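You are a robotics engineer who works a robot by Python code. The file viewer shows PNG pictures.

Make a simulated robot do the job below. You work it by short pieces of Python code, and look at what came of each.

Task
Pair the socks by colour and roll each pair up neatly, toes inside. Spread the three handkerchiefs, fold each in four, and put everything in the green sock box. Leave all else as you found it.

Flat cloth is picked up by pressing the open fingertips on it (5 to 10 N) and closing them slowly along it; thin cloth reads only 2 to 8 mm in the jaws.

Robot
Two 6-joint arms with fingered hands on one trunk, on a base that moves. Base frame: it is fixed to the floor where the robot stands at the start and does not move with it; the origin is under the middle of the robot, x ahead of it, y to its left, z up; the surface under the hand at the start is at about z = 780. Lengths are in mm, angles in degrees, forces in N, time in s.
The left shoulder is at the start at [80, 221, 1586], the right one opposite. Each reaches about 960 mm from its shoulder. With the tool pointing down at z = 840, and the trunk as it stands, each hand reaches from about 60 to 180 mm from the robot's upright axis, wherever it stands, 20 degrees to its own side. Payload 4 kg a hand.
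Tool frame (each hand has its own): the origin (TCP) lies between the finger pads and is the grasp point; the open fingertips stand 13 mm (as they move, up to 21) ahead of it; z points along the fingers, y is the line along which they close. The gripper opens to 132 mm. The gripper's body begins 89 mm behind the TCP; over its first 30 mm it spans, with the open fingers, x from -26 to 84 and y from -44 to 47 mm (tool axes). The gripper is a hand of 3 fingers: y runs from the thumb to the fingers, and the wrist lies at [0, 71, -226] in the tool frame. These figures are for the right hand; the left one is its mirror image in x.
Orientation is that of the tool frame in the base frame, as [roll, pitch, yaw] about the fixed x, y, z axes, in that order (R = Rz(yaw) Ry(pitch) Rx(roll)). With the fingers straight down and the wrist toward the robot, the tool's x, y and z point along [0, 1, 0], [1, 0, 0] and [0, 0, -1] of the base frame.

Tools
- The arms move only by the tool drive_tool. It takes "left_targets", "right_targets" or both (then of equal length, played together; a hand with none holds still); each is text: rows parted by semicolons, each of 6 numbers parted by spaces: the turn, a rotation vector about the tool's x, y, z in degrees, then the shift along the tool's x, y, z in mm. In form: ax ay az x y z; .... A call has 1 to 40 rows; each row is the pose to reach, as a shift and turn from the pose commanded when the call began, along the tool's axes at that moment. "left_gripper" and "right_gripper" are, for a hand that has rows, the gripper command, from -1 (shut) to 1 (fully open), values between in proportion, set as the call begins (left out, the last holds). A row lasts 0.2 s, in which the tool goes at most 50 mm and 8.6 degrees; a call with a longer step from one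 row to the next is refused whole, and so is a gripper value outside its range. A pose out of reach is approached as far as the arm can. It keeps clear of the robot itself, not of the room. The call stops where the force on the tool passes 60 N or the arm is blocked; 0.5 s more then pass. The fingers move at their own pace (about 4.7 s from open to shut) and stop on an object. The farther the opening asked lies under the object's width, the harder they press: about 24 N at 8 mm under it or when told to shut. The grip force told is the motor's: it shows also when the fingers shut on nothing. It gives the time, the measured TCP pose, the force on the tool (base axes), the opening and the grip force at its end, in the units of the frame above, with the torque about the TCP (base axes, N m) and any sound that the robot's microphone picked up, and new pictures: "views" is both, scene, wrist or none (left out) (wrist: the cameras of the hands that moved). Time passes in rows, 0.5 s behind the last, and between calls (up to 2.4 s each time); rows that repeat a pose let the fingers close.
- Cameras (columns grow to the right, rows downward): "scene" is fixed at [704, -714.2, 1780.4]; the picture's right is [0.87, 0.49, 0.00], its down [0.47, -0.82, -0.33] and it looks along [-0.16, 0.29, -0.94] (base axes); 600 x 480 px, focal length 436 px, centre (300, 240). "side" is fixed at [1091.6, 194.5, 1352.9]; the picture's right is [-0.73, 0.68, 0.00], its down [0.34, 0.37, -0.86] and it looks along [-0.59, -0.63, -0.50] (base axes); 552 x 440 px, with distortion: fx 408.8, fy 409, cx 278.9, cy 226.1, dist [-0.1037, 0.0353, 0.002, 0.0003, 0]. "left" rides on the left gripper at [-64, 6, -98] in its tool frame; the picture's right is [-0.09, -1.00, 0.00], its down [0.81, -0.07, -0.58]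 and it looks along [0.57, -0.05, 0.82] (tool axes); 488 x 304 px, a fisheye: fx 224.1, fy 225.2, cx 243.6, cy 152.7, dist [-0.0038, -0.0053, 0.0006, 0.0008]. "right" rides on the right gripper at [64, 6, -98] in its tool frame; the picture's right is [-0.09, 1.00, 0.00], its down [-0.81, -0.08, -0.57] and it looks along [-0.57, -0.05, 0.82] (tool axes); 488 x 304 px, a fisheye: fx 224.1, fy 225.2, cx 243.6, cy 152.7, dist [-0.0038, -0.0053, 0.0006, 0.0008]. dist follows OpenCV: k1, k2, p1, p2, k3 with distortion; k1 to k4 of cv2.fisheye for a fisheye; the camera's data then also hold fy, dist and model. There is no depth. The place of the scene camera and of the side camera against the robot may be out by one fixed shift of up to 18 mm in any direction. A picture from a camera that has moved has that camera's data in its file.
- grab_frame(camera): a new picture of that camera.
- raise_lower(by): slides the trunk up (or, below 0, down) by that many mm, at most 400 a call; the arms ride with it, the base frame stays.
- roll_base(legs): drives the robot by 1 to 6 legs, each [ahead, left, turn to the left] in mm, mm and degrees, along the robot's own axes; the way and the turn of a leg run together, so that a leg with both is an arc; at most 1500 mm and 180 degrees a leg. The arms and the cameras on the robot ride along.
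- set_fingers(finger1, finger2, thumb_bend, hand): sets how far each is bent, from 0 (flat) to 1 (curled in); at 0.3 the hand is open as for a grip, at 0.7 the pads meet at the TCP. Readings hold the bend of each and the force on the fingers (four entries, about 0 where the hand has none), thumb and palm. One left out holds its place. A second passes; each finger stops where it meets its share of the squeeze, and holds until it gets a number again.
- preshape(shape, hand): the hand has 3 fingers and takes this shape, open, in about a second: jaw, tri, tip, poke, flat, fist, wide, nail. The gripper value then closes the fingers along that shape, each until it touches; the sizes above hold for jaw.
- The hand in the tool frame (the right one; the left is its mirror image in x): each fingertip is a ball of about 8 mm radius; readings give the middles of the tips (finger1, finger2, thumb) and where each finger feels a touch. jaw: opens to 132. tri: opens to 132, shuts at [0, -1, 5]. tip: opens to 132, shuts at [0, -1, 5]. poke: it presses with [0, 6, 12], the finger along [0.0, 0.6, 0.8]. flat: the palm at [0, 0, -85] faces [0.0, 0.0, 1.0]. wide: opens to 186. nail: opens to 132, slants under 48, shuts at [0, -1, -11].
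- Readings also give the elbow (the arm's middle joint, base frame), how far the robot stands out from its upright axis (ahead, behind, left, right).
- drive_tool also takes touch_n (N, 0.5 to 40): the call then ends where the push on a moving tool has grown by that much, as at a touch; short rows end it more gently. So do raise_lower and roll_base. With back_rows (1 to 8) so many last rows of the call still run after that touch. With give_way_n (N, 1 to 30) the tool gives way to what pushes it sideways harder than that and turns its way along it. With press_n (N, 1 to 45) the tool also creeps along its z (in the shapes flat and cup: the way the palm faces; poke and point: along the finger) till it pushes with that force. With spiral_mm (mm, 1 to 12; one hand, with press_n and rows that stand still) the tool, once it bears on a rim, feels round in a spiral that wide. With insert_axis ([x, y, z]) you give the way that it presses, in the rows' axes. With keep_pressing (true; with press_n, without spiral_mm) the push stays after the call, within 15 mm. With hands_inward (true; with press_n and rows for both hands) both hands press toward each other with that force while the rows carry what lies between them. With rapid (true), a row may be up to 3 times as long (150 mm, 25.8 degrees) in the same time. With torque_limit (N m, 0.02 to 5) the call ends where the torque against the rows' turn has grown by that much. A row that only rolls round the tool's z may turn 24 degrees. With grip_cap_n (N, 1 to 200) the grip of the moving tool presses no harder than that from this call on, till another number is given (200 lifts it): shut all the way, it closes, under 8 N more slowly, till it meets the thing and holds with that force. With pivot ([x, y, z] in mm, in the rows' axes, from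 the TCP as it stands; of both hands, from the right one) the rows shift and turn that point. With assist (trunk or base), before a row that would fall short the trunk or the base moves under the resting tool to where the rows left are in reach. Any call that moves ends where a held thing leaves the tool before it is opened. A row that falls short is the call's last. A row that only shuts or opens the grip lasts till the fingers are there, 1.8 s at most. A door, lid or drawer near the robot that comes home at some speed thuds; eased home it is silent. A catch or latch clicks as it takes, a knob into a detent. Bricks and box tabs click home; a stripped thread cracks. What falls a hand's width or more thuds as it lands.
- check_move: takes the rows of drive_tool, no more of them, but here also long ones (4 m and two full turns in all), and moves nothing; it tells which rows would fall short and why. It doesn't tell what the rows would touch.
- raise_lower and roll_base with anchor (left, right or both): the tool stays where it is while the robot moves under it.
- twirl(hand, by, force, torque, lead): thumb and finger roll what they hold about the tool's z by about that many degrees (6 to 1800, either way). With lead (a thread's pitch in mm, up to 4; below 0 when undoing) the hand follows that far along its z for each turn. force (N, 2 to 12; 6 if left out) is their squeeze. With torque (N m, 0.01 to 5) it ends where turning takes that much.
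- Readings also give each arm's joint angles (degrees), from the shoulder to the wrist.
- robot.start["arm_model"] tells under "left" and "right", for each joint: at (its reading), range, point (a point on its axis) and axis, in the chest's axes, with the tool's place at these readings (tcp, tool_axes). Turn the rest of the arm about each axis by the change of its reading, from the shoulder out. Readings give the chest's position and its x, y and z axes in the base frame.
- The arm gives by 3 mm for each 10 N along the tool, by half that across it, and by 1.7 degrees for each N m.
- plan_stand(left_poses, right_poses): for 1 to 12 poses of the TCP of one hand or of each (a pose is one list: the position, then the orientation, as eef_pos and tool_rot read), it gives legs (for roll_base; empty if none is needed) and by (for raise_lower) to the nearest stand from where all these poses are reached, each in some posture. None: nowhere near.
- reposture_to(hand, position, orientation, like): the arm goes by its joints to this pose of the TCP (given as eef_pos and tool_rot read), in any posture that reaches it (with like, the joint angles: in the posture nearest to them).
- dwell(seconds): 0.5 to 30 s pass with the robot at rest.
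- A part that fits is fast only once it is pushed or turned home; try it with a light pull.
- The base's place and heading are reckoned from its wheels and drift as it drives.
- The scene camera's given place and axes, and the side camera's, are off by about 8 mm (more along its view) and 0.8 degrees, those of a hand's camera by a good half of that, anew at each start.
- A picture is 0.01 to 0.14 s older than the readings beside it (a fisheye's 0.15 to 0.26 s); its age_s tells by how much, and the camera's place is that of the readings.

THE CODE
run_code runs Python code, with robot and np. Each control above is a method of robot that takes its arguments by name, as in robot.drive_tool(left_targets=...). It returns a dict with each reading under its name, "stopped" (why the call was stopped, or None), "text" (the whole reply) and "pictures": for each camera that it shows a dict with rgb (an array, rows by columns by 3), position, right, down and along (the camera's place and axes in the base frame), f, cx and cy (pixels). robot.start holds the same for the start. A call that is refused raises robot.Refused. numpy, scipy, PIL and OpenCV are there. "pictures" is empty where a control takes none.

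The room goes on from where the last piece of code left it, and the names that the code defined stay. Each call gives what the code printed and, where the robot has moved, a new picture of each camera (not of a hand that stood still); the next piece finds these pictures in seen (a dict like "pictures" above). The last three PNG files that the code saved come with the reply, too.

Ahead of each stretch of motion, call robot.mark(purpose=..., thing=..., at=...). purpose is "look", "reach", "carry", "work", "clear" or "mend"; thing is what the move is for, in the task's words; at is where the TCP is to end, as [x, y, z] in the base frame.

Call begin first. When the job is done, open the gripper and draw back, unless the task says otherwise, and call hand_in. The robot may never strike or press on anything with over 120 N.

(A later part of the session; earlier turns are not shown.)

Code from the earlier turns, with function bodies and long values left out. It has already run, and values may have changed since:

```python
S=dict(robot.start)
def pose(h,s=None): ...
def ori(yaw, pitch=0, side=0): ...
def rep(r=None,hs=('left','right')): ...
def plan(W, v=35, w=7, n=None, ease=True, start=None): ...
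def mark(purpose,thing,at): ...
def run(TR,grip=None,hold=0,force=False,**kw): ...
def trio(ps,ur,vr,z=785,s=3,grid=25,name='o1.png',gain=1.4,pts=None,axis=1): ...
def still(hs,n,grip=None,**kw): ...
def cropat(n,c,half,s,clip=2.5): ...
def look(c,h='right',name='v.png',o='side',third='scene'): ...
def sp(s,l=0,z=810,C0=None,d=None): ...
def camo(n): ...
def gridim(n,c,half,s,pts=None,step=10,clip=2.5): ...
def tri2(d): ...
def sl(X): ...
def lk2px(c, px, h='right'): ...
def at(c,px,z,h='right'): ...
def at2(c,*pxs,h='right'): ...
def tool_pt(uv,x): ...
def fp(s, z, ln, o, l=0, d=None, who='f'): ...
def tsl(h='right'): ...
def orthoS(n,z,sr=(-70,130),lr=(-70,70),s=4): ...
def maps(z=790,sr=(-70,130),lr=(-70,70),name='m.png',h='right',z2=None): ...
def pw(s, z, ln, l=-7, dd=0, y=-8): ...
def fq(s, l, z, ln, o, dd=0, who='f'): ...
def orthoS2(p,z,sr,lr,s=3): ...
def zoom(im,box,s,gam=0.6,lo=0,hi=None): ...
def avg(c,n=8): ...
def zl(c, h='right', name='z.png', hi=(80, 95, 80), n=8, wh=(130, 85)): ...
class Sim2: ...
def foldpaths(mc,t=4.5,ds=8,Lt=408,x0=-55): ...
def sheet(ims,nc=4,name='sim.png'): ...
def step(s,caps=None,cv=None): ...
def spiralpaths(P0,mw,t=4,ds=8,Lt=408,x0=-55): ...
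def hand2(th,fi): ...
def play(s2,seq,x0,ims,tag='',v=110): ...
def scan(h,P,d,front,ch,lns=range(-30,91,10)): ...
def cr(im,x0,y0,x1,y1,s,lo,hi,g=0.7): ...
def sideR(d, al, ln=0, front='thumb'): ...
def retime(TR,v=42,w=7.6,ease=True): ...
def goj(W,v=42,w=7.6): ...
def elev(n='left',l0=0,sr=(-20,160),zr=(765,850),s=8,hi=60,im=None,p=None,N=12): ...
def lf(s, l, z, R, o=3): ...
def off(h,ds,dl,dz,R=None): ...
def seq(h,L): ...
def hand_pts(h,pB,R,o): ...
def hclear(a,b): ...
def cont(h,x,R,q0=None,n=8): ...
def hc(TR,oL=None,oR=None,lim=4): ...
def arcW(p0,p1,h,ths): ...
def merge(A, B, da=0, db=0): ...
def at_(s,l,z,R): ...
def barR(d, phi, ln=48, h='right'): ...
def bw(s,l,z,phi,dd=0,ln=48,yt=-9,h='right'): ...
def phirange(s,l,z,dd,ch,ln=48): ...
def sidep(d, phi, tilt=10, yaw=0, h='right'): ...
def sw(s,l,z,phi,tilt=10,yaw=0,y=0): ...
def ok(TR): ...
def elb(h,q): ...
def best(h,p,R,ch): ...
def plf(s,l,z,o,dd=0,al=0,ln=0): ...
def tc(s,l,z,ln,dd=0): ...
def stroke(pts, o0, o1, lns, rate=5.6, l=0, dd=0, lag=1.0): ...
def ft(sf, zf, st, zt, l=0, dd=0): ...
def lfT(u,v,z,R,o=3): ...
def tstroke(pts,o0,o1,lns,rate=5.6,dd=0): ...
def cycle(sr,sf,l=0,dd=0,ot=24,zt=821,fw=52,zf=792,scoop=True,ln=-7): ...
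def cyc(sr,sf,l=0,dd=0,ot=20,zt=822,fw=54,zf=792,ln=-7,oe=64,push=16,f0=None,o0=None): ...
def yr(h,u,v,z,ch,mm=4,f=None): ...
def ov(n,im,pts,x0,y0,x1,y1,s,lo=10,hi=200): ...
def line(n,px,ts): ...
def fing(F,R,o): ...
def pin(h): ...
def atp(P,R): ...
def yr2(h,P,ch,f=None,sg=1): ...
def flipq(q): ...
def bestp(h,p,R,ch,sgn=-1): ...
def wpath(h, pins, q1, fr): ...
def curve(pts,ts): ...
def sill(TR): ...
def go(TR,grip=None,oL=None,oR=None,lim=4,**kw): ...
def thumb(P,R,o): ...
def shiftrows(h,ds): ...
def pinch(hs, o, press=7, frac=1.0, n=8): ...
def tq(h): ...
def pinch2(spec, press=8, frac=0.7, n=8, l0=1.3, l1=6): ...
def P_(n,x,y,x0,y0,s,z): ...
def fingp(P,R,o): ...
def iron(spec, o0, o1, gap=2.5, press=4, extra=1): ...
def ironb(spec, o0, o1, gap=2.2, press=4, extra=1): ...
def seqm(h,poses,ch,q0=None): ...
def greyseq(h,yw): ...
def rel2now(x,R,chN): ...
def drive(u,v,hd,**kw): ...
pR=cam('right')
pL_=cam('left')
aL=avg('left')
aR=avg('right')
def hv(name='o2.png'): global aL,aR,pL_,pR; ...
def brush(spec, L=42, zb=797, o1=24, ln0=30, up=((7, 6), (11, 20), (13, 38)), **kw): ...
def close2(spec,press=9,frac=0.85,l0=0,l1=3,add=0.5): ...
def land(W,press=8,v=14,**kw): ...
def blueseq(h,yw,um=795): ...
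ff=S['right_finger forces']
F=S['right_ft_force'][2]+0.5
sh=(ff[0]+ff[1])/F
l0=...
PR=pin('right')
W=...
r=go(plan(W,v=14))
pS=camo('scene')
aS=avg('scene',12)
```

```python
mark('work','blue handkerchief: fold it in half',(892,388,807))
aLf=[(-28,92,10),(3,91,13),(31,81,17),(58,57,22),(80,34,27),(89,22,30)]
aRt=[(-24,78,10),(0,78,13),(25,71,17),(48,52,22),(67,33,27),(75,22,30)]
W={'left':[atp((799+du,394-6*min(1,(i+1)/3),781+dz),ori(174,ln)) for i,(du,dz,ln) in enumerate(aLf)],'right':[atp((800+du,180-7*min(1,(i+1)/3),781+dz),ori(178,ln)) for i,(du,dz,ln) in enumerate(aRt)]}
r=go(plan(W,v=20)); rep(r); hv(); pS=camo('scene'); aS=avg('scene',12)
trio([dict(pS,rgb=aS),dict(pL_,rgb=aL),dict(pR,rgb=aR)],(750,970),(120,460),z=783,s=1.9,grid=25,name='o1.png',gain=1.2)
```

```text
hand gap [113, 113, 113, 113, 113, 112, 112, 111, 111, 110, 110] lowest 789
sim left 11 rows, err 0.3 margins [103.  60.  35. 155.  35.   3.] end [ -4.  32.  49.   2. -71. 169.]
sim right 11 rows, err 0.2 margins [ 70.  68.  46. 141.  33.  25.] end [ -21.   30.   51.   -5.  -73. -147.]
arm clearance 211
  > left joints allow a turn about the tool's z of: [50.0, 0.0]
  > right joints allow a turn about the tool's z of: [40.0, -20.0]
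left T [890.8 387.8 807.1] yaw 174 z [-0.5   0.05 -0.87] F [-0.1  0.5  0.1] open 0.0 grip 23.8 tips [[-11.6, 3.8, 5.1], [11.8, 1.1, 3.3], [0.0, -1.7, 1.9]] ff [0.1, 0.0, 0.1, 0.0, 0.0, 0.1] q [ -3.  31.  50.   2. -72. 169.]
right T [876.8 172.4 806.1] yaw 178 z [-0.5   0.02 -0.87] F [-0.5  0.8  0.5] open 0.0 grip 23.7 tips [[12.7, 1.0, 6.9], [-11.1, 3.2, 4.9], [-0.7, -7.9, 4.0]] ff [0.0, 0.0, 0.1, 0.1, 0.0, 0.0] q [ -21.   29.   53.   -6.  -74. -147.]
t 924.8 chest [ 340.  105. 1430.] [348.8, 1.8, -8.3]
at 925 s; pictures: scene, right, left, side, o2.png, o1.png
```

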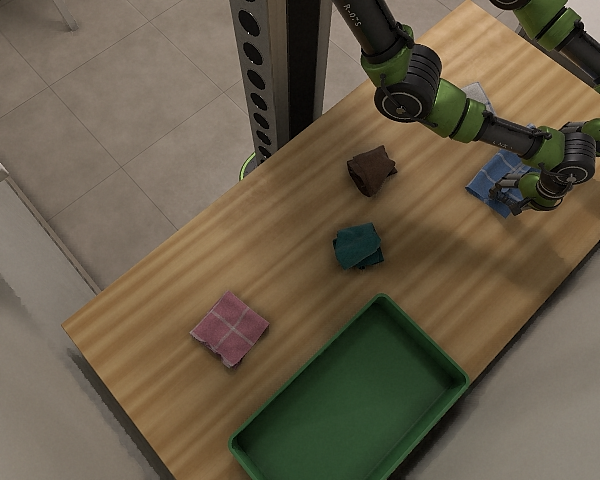

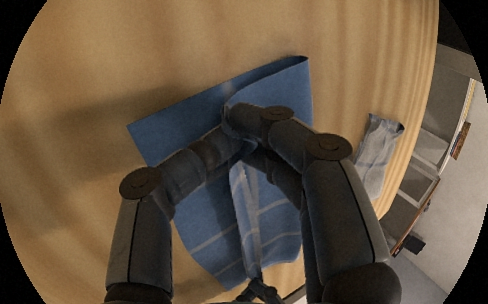

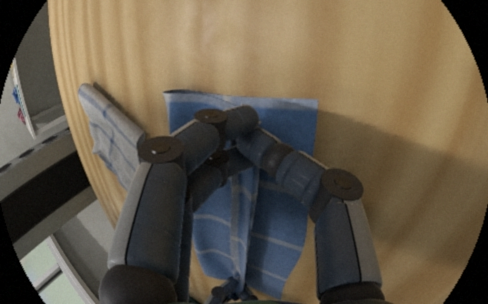

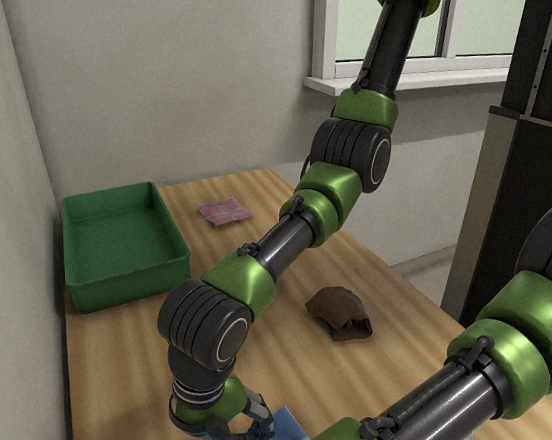

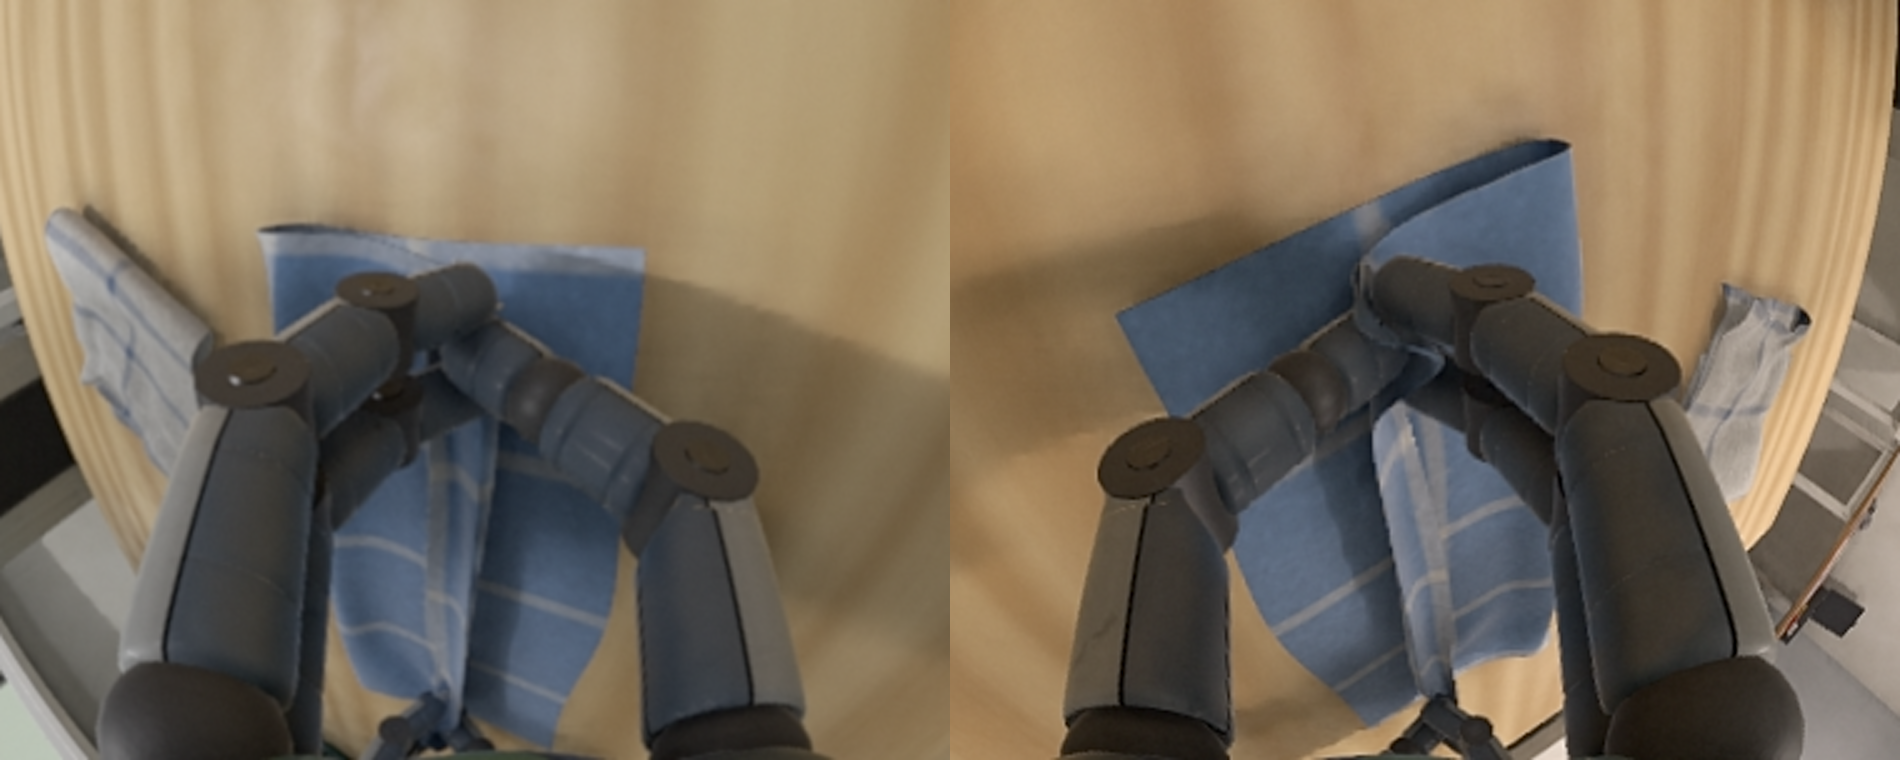

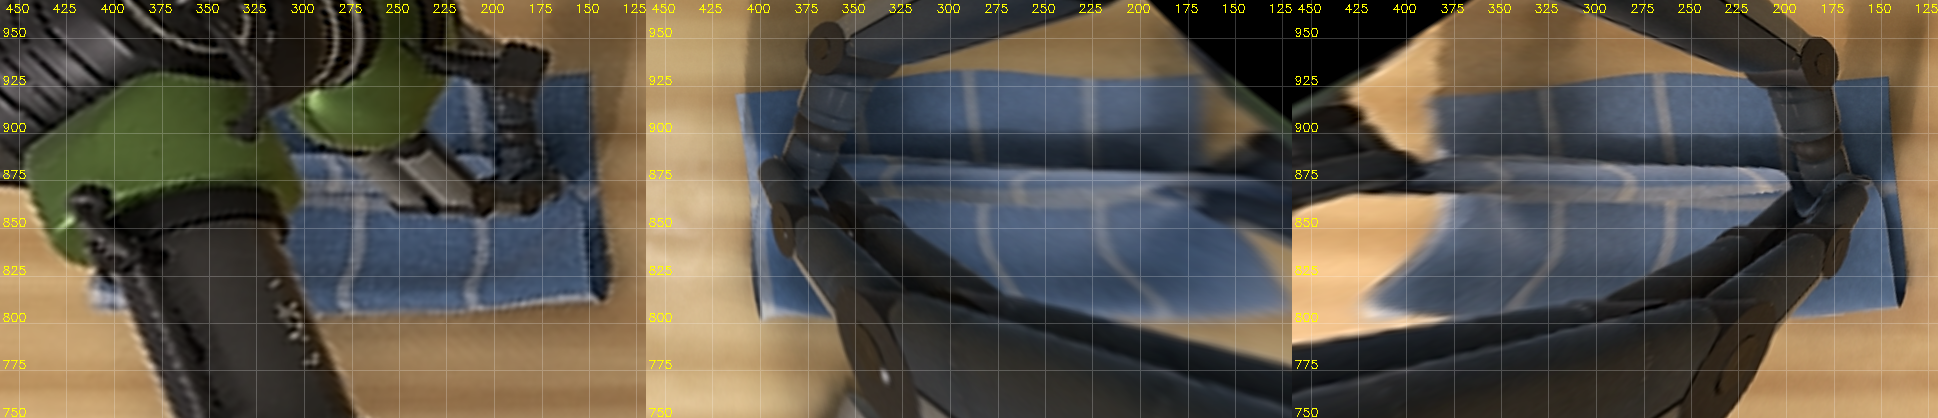

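```python
mark('work','blue handkerchief: lay the hem flat and let go',(985,385,840))
r=brush({'left':174,'right':178},L=68,zb=796.5,dir={'left':1,'right':-2}); rep(r); hv()
trio([dict(pL_,rgb=aL),dict(pR,rgb=aR)],(760,1000),(100,450),z=782,s=2.7,grid=25,name='o1.png',gain=1.2)
```

```text
hand gap [112, 113, 114, 115, 116, 118, 119, 119, 120, 120, 120, 121, 121, 122, 122, 122, 122] lowest 784
sim left 17 rows, err 0.3 margins [104.  77.  54. 150.  47.   4.] end [ -2.  22.  69.  12. -47. 162.]
sim right 17 rows, err 0.3 margins [ 78.  78.  56. 131.  44.  26.] end [ -24.   21.   70.  -29.  -55. -137.]
arm clearance 212
  > left joints allow a turn about the tool's z of: [110.0, 0.0]
  > right joints allow a turn about the tool's z of: [100.0, -20.0]
left T [986.8 387.7 841.5] yaw 174 z [ 0.09 -0.01 -1.  ] F [-0.7  1.  -1.3] open 22.8 grip 0.1 tips [[-11.8, 19.4, 5.0], [12.2, 20.6, 4.7], [0.2, -20.4, 4.1]] ff [0.0, 0.0, 0.0, 0.0, 0.0, 0.0] q [ -1.  21.  70.  13. -47. 162.]
right T [973.1 168.4 841.1] yaw 178 z [ 0.09 -0.   -1.  ] F [-0.2  0.9 -0.2] open 25.4 grip 0.0 tips [[12.1, 19.7, 4.8], [-11.9, 20.0, 4.7], [0.1, -21.7, 3.6]] ff [0.1, 0.1, 0.1, 0.0, 0.0, 0.1] q [ -24.   21.   70.  -29.  -55. -136.]
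t 928.9 chest [ 340.  105. 1430.] [348.8, 1.8, -8.3]
at 929 s; pictures: scene, right, left, side, o2.png, o1.png
```

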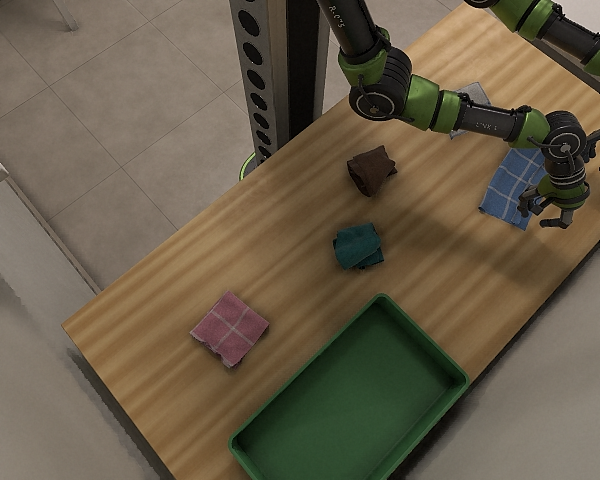

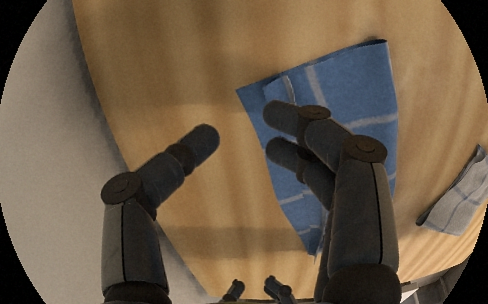

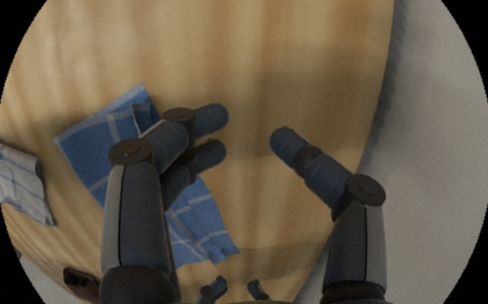

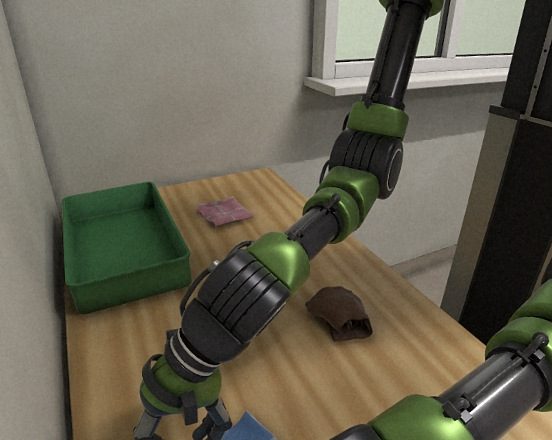

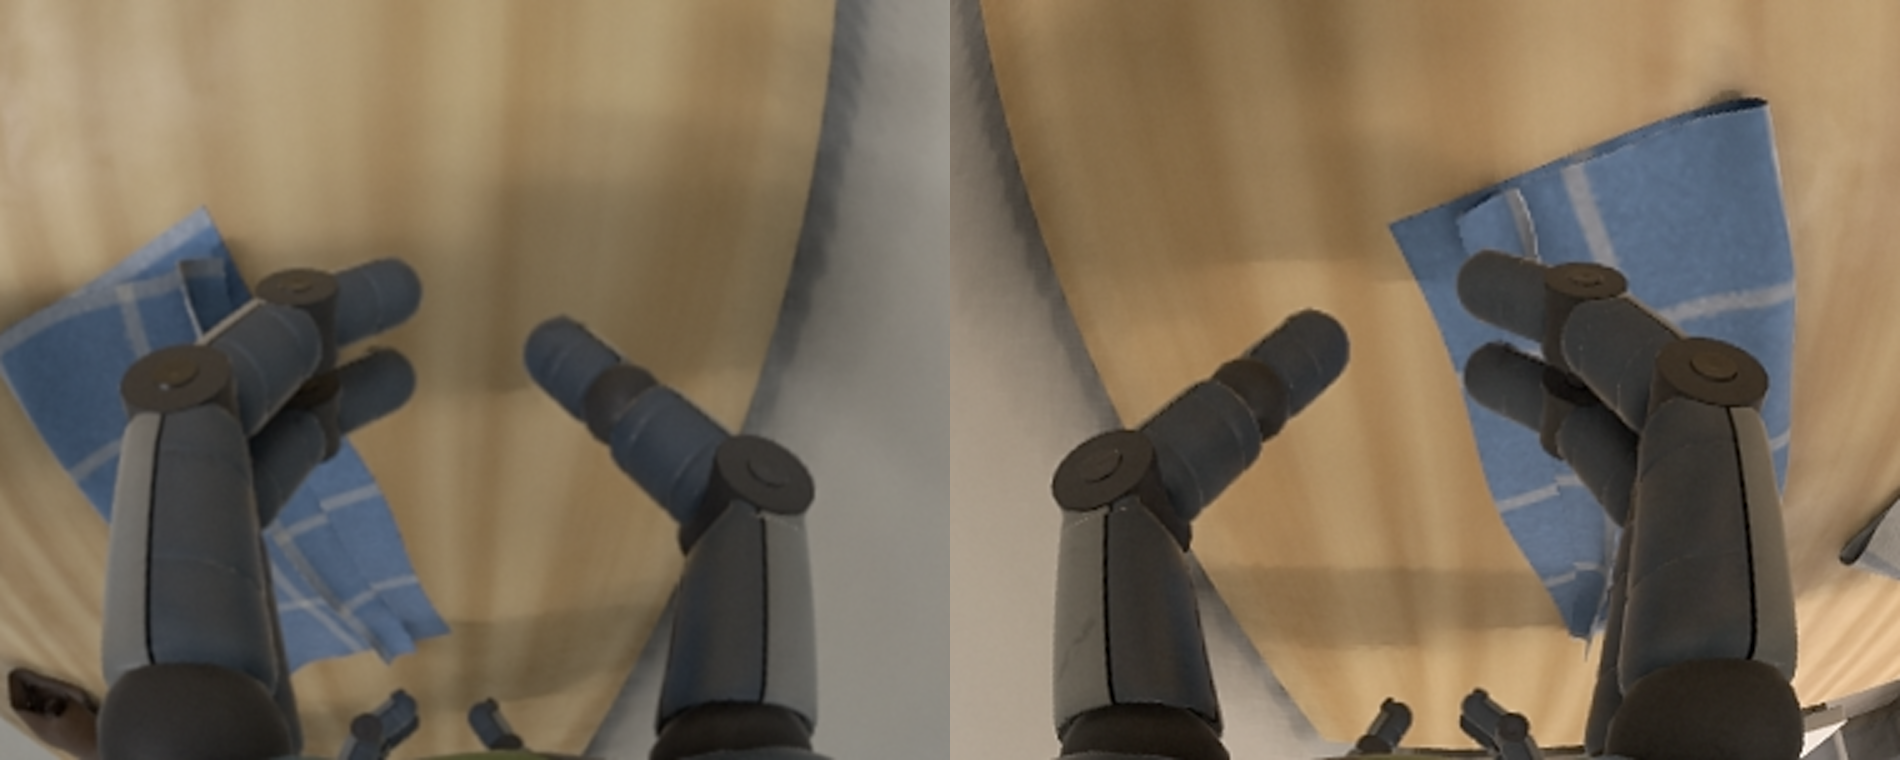

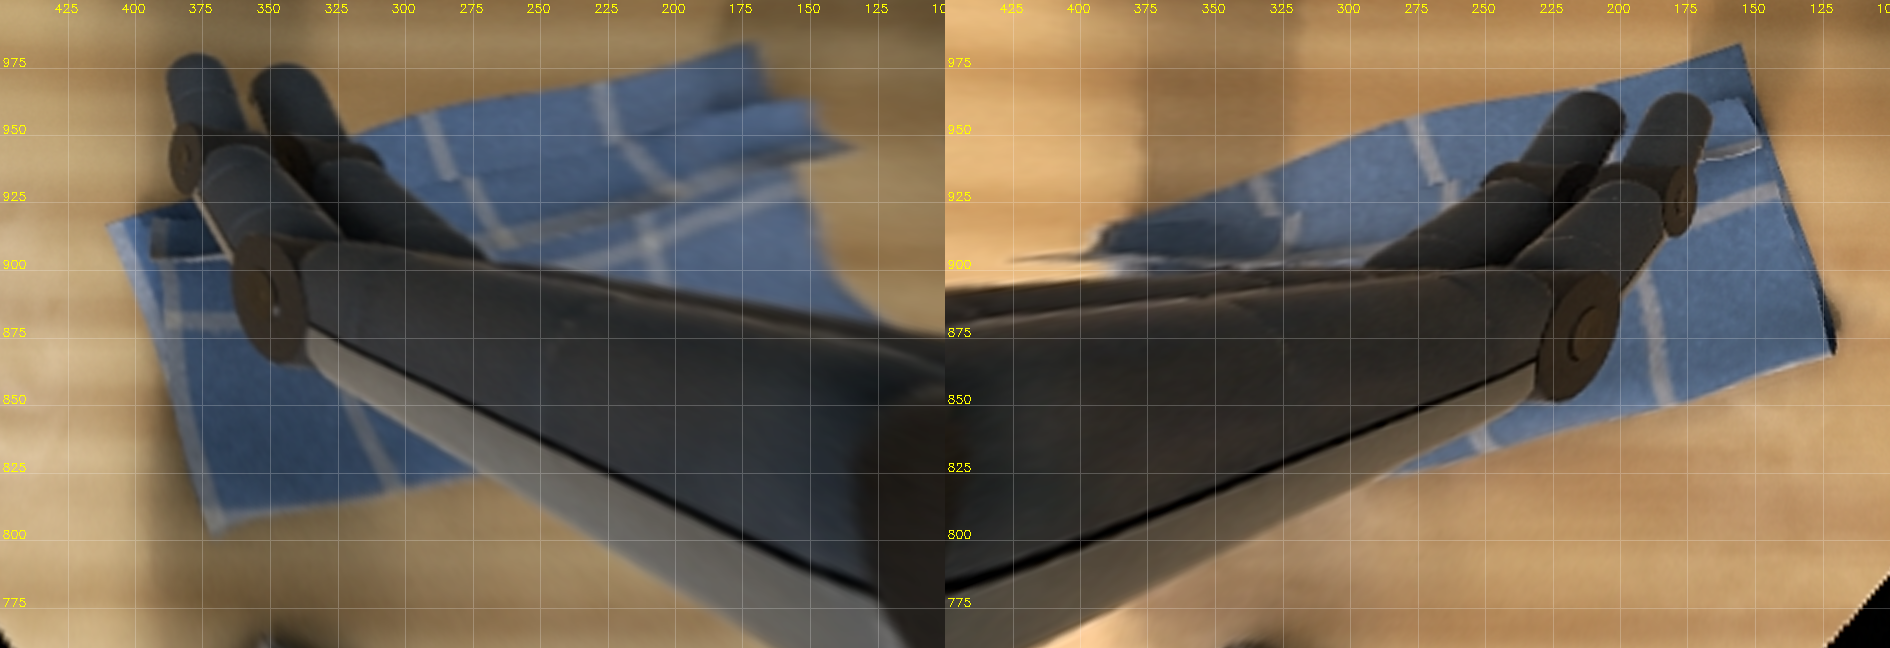

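```python
mark('work','blue handkerchief: smooth the hem flat',(878,358,796))
RL=ori(179,-4); RR=ori(190,-4)
W={'left':[((930,372,842),RL),fingp((868,358,826),RL,4),fingp((867,358,794),RL,4)],'right':[((940,176,842),ori(184,-4)),fingp((895,184,826),RR,4),fingp((894,184,794),RR,4)]}
r=go(plan(W,v=24),grip={'left':4,'right':4})
r=still(['left','right'],3,press_n=4); rep(r); hv('o1.png')
```

```text
hand gap [118, 112, 105, 98, 89, 82, 81, 81, 81] lowest 784
left hand would fall short: row 6, 7 (row 6: joint 6 at its end (1 is at the shoulder); short by 11.0 mm and 1.0 degrees; the last pose is in reach with the trunk moved by 50.0 mm; with assist the robot looks for a place from which the rows are in reach)
left fingertips at the last pose, as now bent (base frame): [[927.0, 108.0, 794.0], [920.0, 86.0, 794.0], [962.0, 85.0, 798.0]]
right fingertips at the last pose, as now bent (base frame): [[898.0, -91.0, 794.0], [900.0, -68.0, 794.0], [941.0, -84.0, 798.0]]
Traceback (most recent call last):
  File "code377", line 4, in <module>
    r=go(plan(W,v=24),grip={'left':4,'right':4})
  File "code298", line 15, in go
    return _go0(TR,grip,oL,oR,lim,**kw)
  File "code171", line 8, in go
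    if not ok(TR): raise Exception('check_move objects')
                   ^^^^^^^^^^^^^^^^^^^^^^^^^^^^^^^^^^^^^
Exception: check_move objects
at 929 s; pictures: scene, side
```

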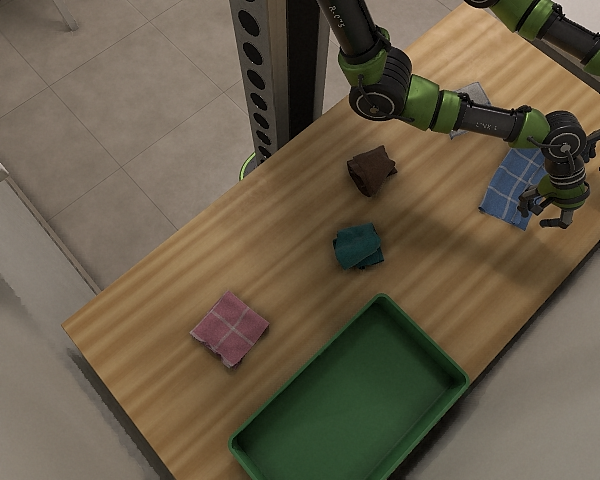

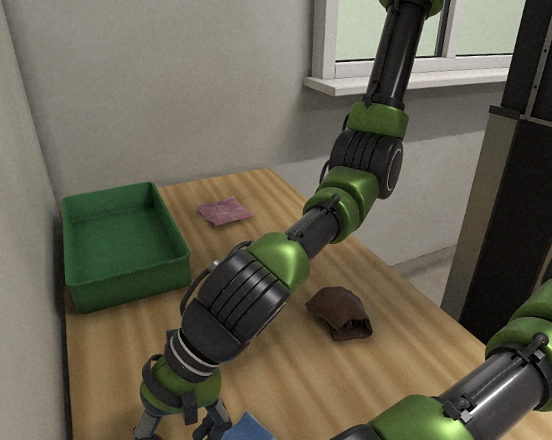

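```python
RL=ori(173,-4); RR=ori(190,-4)
W={'left':[((930,376,842),RL),fingp((868,367,826),RL,4),fingp((867,367,794),RL,4)],'right':[((940,176,842),ori(184,-4)),fingp((895,182,826),RR,4),fingp((894,182,794),RR,4)]}
r=go(plan(W,v=24),grip={'left':4,'right':4})
r=still(['left','right'],3,press_n=4); rep(r); hv('o1.png')
```

```text
hand gap [119, 114, 108, 102, 96, 94, 94, 94] lowest 784
sim left 8 rows, err 0.3 margins [104.  70.  56. 152.  62.   8.] end [ -3.   4.  85.  12. -47. 163.]
sim right 8 rows, err 0.3 margins [ 79.  78.  66. 136.  59.  25.] end [ -28.   12.   75.  -24.  -49. -145.]
arm clearance 184
  > left joints allow a turn about the tool's z of: [150.0, 0.0]
  > right joints allow a turn about the tool's z of: [330.0, -10.0]
left T [876.6 365.6 796.2] yaw 173 z [ 0.07 -0.01 -1.  ] F [-1.1  1.   1.5] open 3.3 grip 0.0 tips [[-11.8, 9.9, 5.0], [11.8, 10.1, 5.1], [0.1, -11.2, 4.1]] ff [0.0, 0.0, 0.1, 0.0, 0.1, 0.1] q [ -2.   4.  85.  12. -47. 163.]
right T [903.  183.4 797.4] yaw -170 z [ 0.07  0.01 -1.  ] F [-0.2  0.7  1.1] open 3.3 grip 0.1 tips [[11.7, 10.4, 5.6], [-12.4, 10.0, 4.7], [0.1, -11.4, 3.6]] ff [0.0, 0.0, 0.0, 0.0, 0.0, 0.0] q [ -28.   12.   75.  -24.  -49. -144.]
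t 932.0 chest [ 339.  105. 1430.] [348.8, 1.8, -8.3]
at 932 s; pictures: scene, right, left, side, o1.png
```

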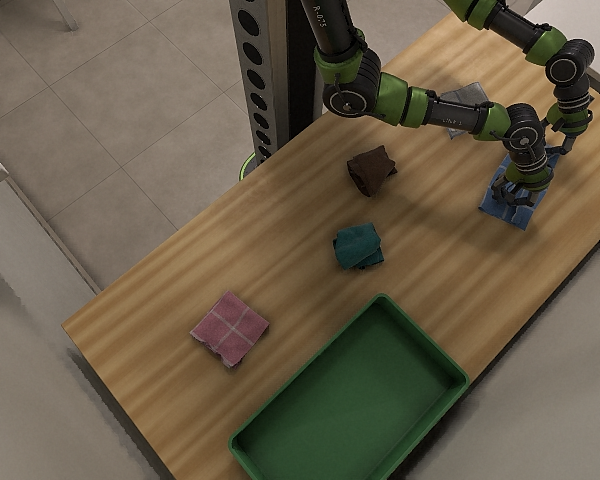

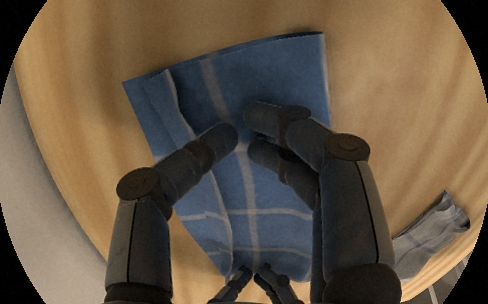

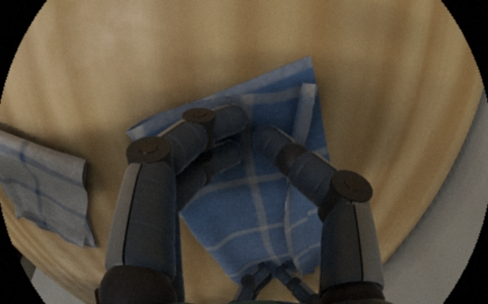

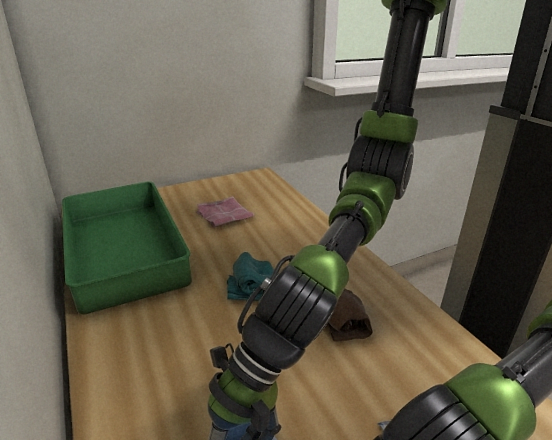

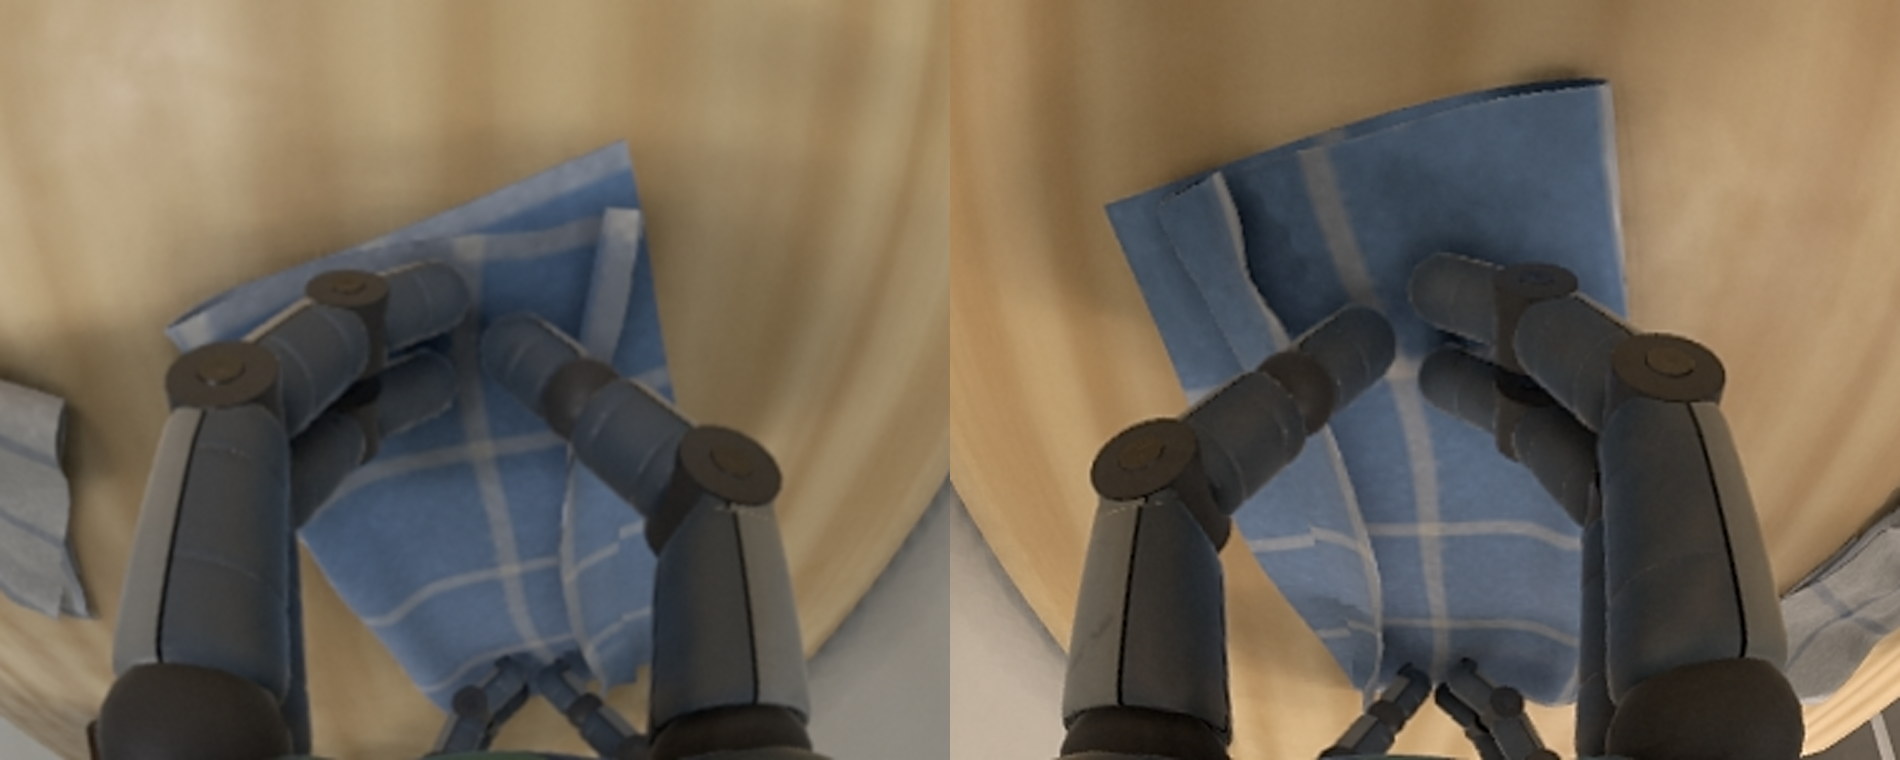

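```python
r=iron({'left':173,'right':190},3,{'left':68,'right':74},gap=2.5); rep(r); hv()
trio([dict(pL_,rgb=aL),dict(pR,rgb=aR)],(780,1020),(100,450),z=782,s=2.7,grid=25,name='o1.png',gain=1.2)
```

```text
hand gap [92, 91, 89, 88, 87, 86, 85, 84, 83, 82, 82, 81, 81, 81] lowest 780
sim left 14 rows, err 0.1 margins [103.  71.  63. 153.  67.   7.] end [ -4.  12.  77.  10. -48. 165.]
sim right 14 rows, err 0.1 margins [ 80.  79.  63. 141.  66.  24.] end [ -25.   20.   65.  -21.  -48. -148.]
arm clearance 174
  > left joints allow a turn about the tool's z of: [340.0, 0.0]
  > right joints allow a turn about the tool's z of: [80.0, -10.0]
left T [908.4 361.7 795.8] yaw 173 z [ 0.01  0.   -1.  ] F [-1.2  1.3  2.4] open 68.6 grip 0.2 tips [[-12.0, 43.1, 5.6], [12.9, 40.7, 4.5], [-0.5, -43.9, 3.7]] ff [0.0, 0.0, 0.0, 0.0, 0.0, 0.1] q [ -4.  11.  77.  10. -49. 165.]
right T [937.9 190.2 795.4] yaw -170 z [ 0.01  0.   -1.  ] F [-2.1  0.7  3.9] open 74.2 grip 0.1 tips [[11.4, 43.8, 4.9], [-11.5, 45.3, 5.0], [0.1, -45.5, 4.0]] ff [0.0, 0.0, 0.1, 0.1, 0.1, 0.0] q [ -26.   20.   64.  -20.  -48. -148.]
t 935.1 chest [ 339.  105. 1430.] [348.8, 1.8, -8.3]
at 935 s; pictures: scene, right, left, side, o2.png, o1.png
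```

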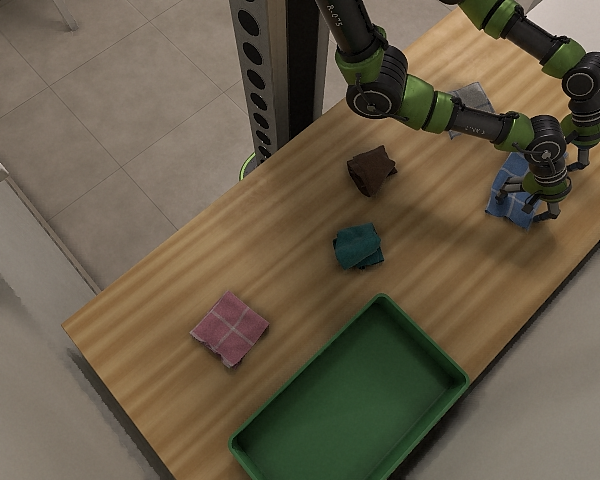

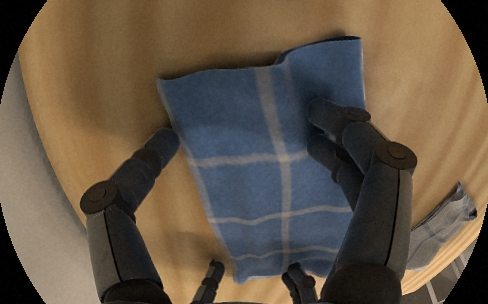

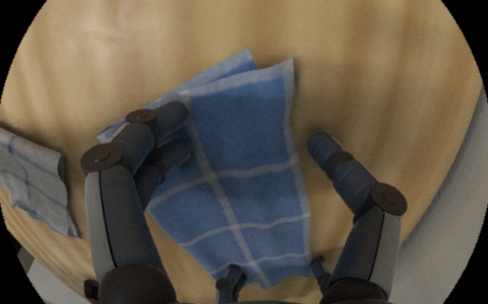

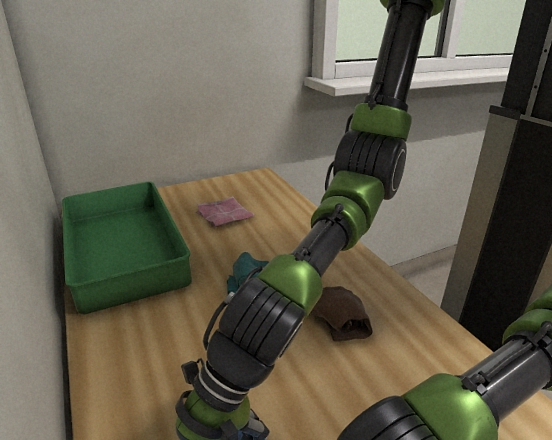

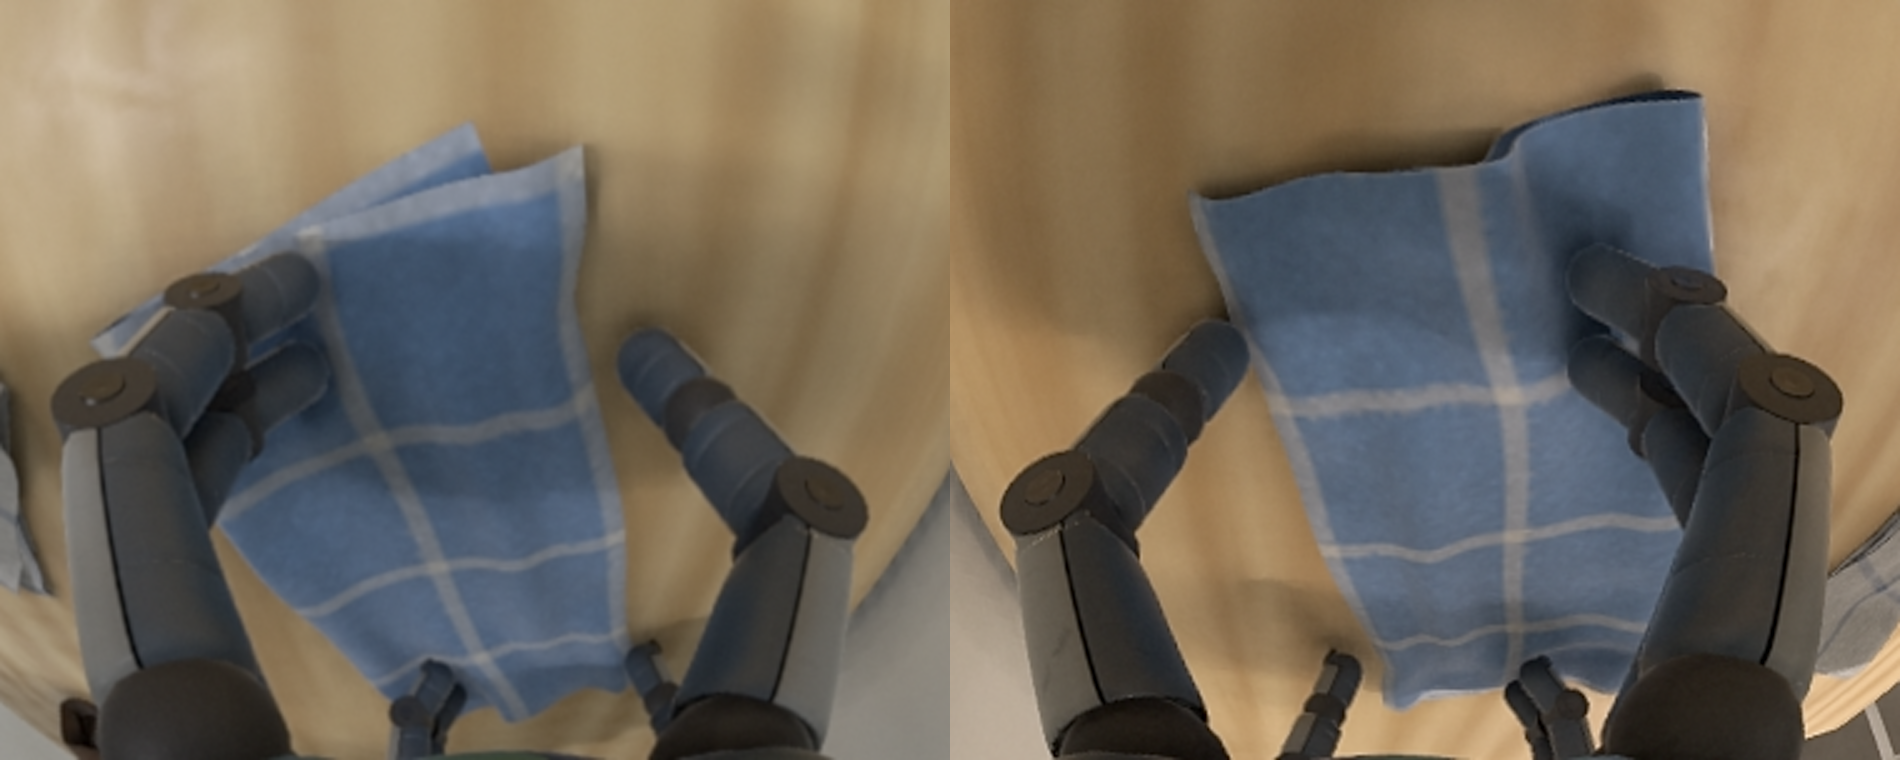

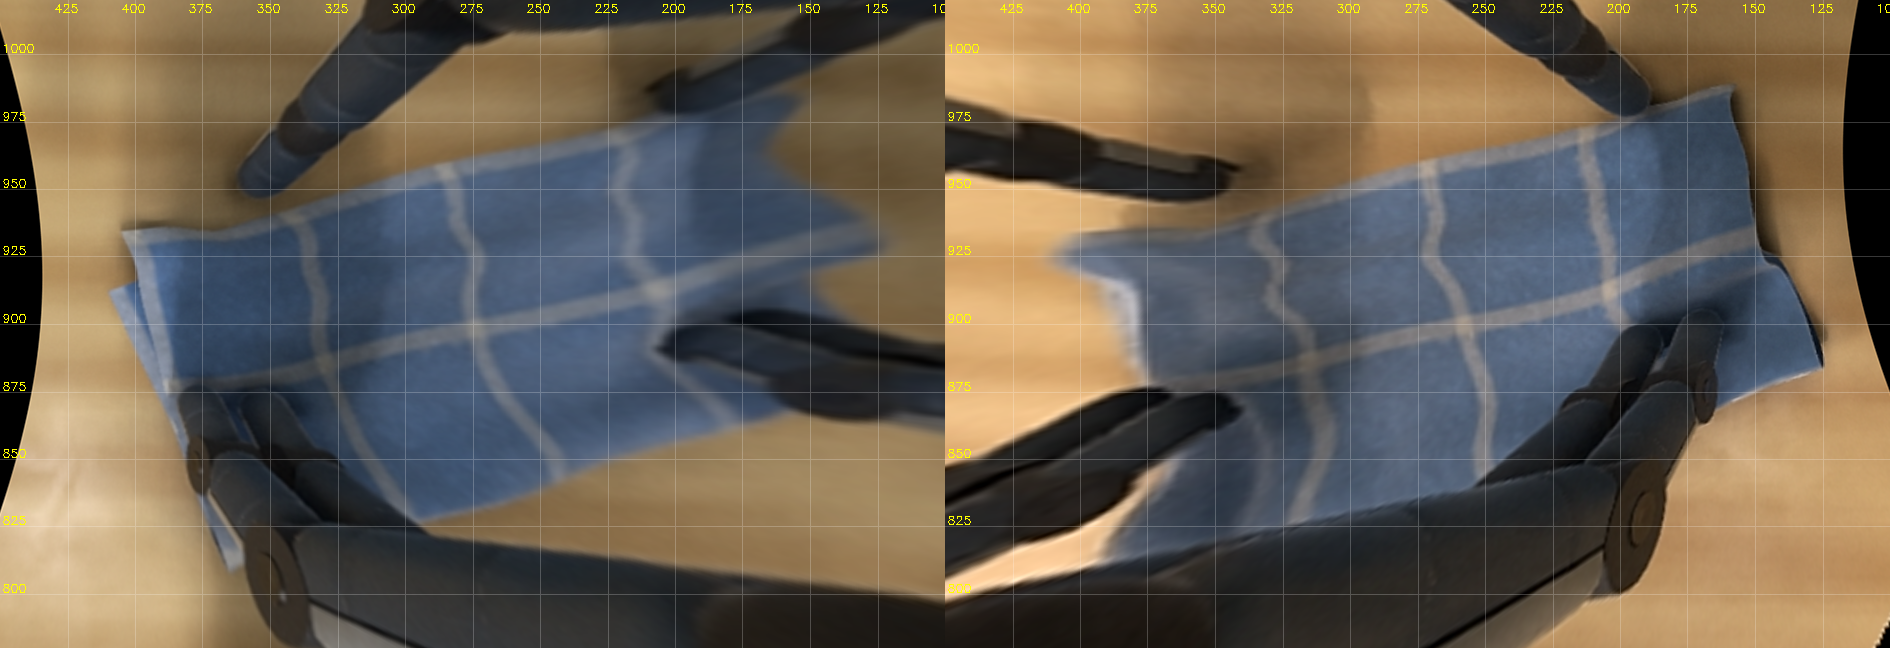

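```python
mark('reach','blue handkerchief: pinch both layers of the left end',(871,367,795))
RL=ori(107,-0.4)
W={'left':[((906,362,826),ori(168,0)),((888,368,840),ori(135,0)),fingp((862.5,396,820),RL,42)],'right':[((936,188,828),ori(188,0)),((890,60,885),ori(176,0)),((820,-70,905),ori(166,0))]}
r=go(plan(W,v=40,w=7.5),grip={'left':42,'right':30}); rep(r); hv(); pS=camo('scene'); aS=avg('scene',12)
trio([dict(pS,rgb=aS),dict(pL_,rgb=aL)],(780,1020),(100,450),z=782,s=2.7,grid=25,name='o1.png',gain=1.2)
```

```text
hand gap [81, 86, 103, 130, 163, 196, 227, 257, 286, 314, 338, 351] lowest 798
sim left 12 rows, err 0.2 margins [103.  77.  64. 124.  27.  10.] end [  4.  15.  77.  40. -88.  95.]
sim right 12 rows, err 0.0 margins [ 82.  56.  28. 144.  43.  15.] end [  -1.  -10.  119.  -15.  -72. -157.]
arm clearance 175
  > left joints allow a turn about the tool's z of: [50.0, -70.0]
  > right joints allow a turn about the tool's z of: [70.0, -10.0]
left T [870.5 368.4 823. ] yaw 107 z [ 0.01 -0.01 -1.  ] F [-0.8  0.8 -0.6] open 41.6 grip 0.2 tips [[-12.6, 28.7, 4.7], [12.3, 28.7, 5.7], [0.7, -30.2, 4.3]] ff [0.0, 0.0, 0.0, 0.0, 0.1, 0.0] q [  4.  15.  77.  40. -88.  94.]
right T [819.4 -70.7 902.7] yaw 166 z [-0.  0. -1.] F [-0.3  0.7  0.1] open 30.0 grip 0.2 tips [[12.0, 23.6, 5.6], [-12.1, 21.5, 4.8], [-0.6, -24.0, 4.0]] ff [0.0, 0.0, 0.0, 0.0, 0.1, 0.0] q [  -1.  -10.  119.  -15.  -72. -157.]
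t 938.1 chest [ 339.  105. 1430.] [348.8, 1.8, -8.3]
at 938 s; pictures: scene, right, left, side, o2.png, o1.png
```

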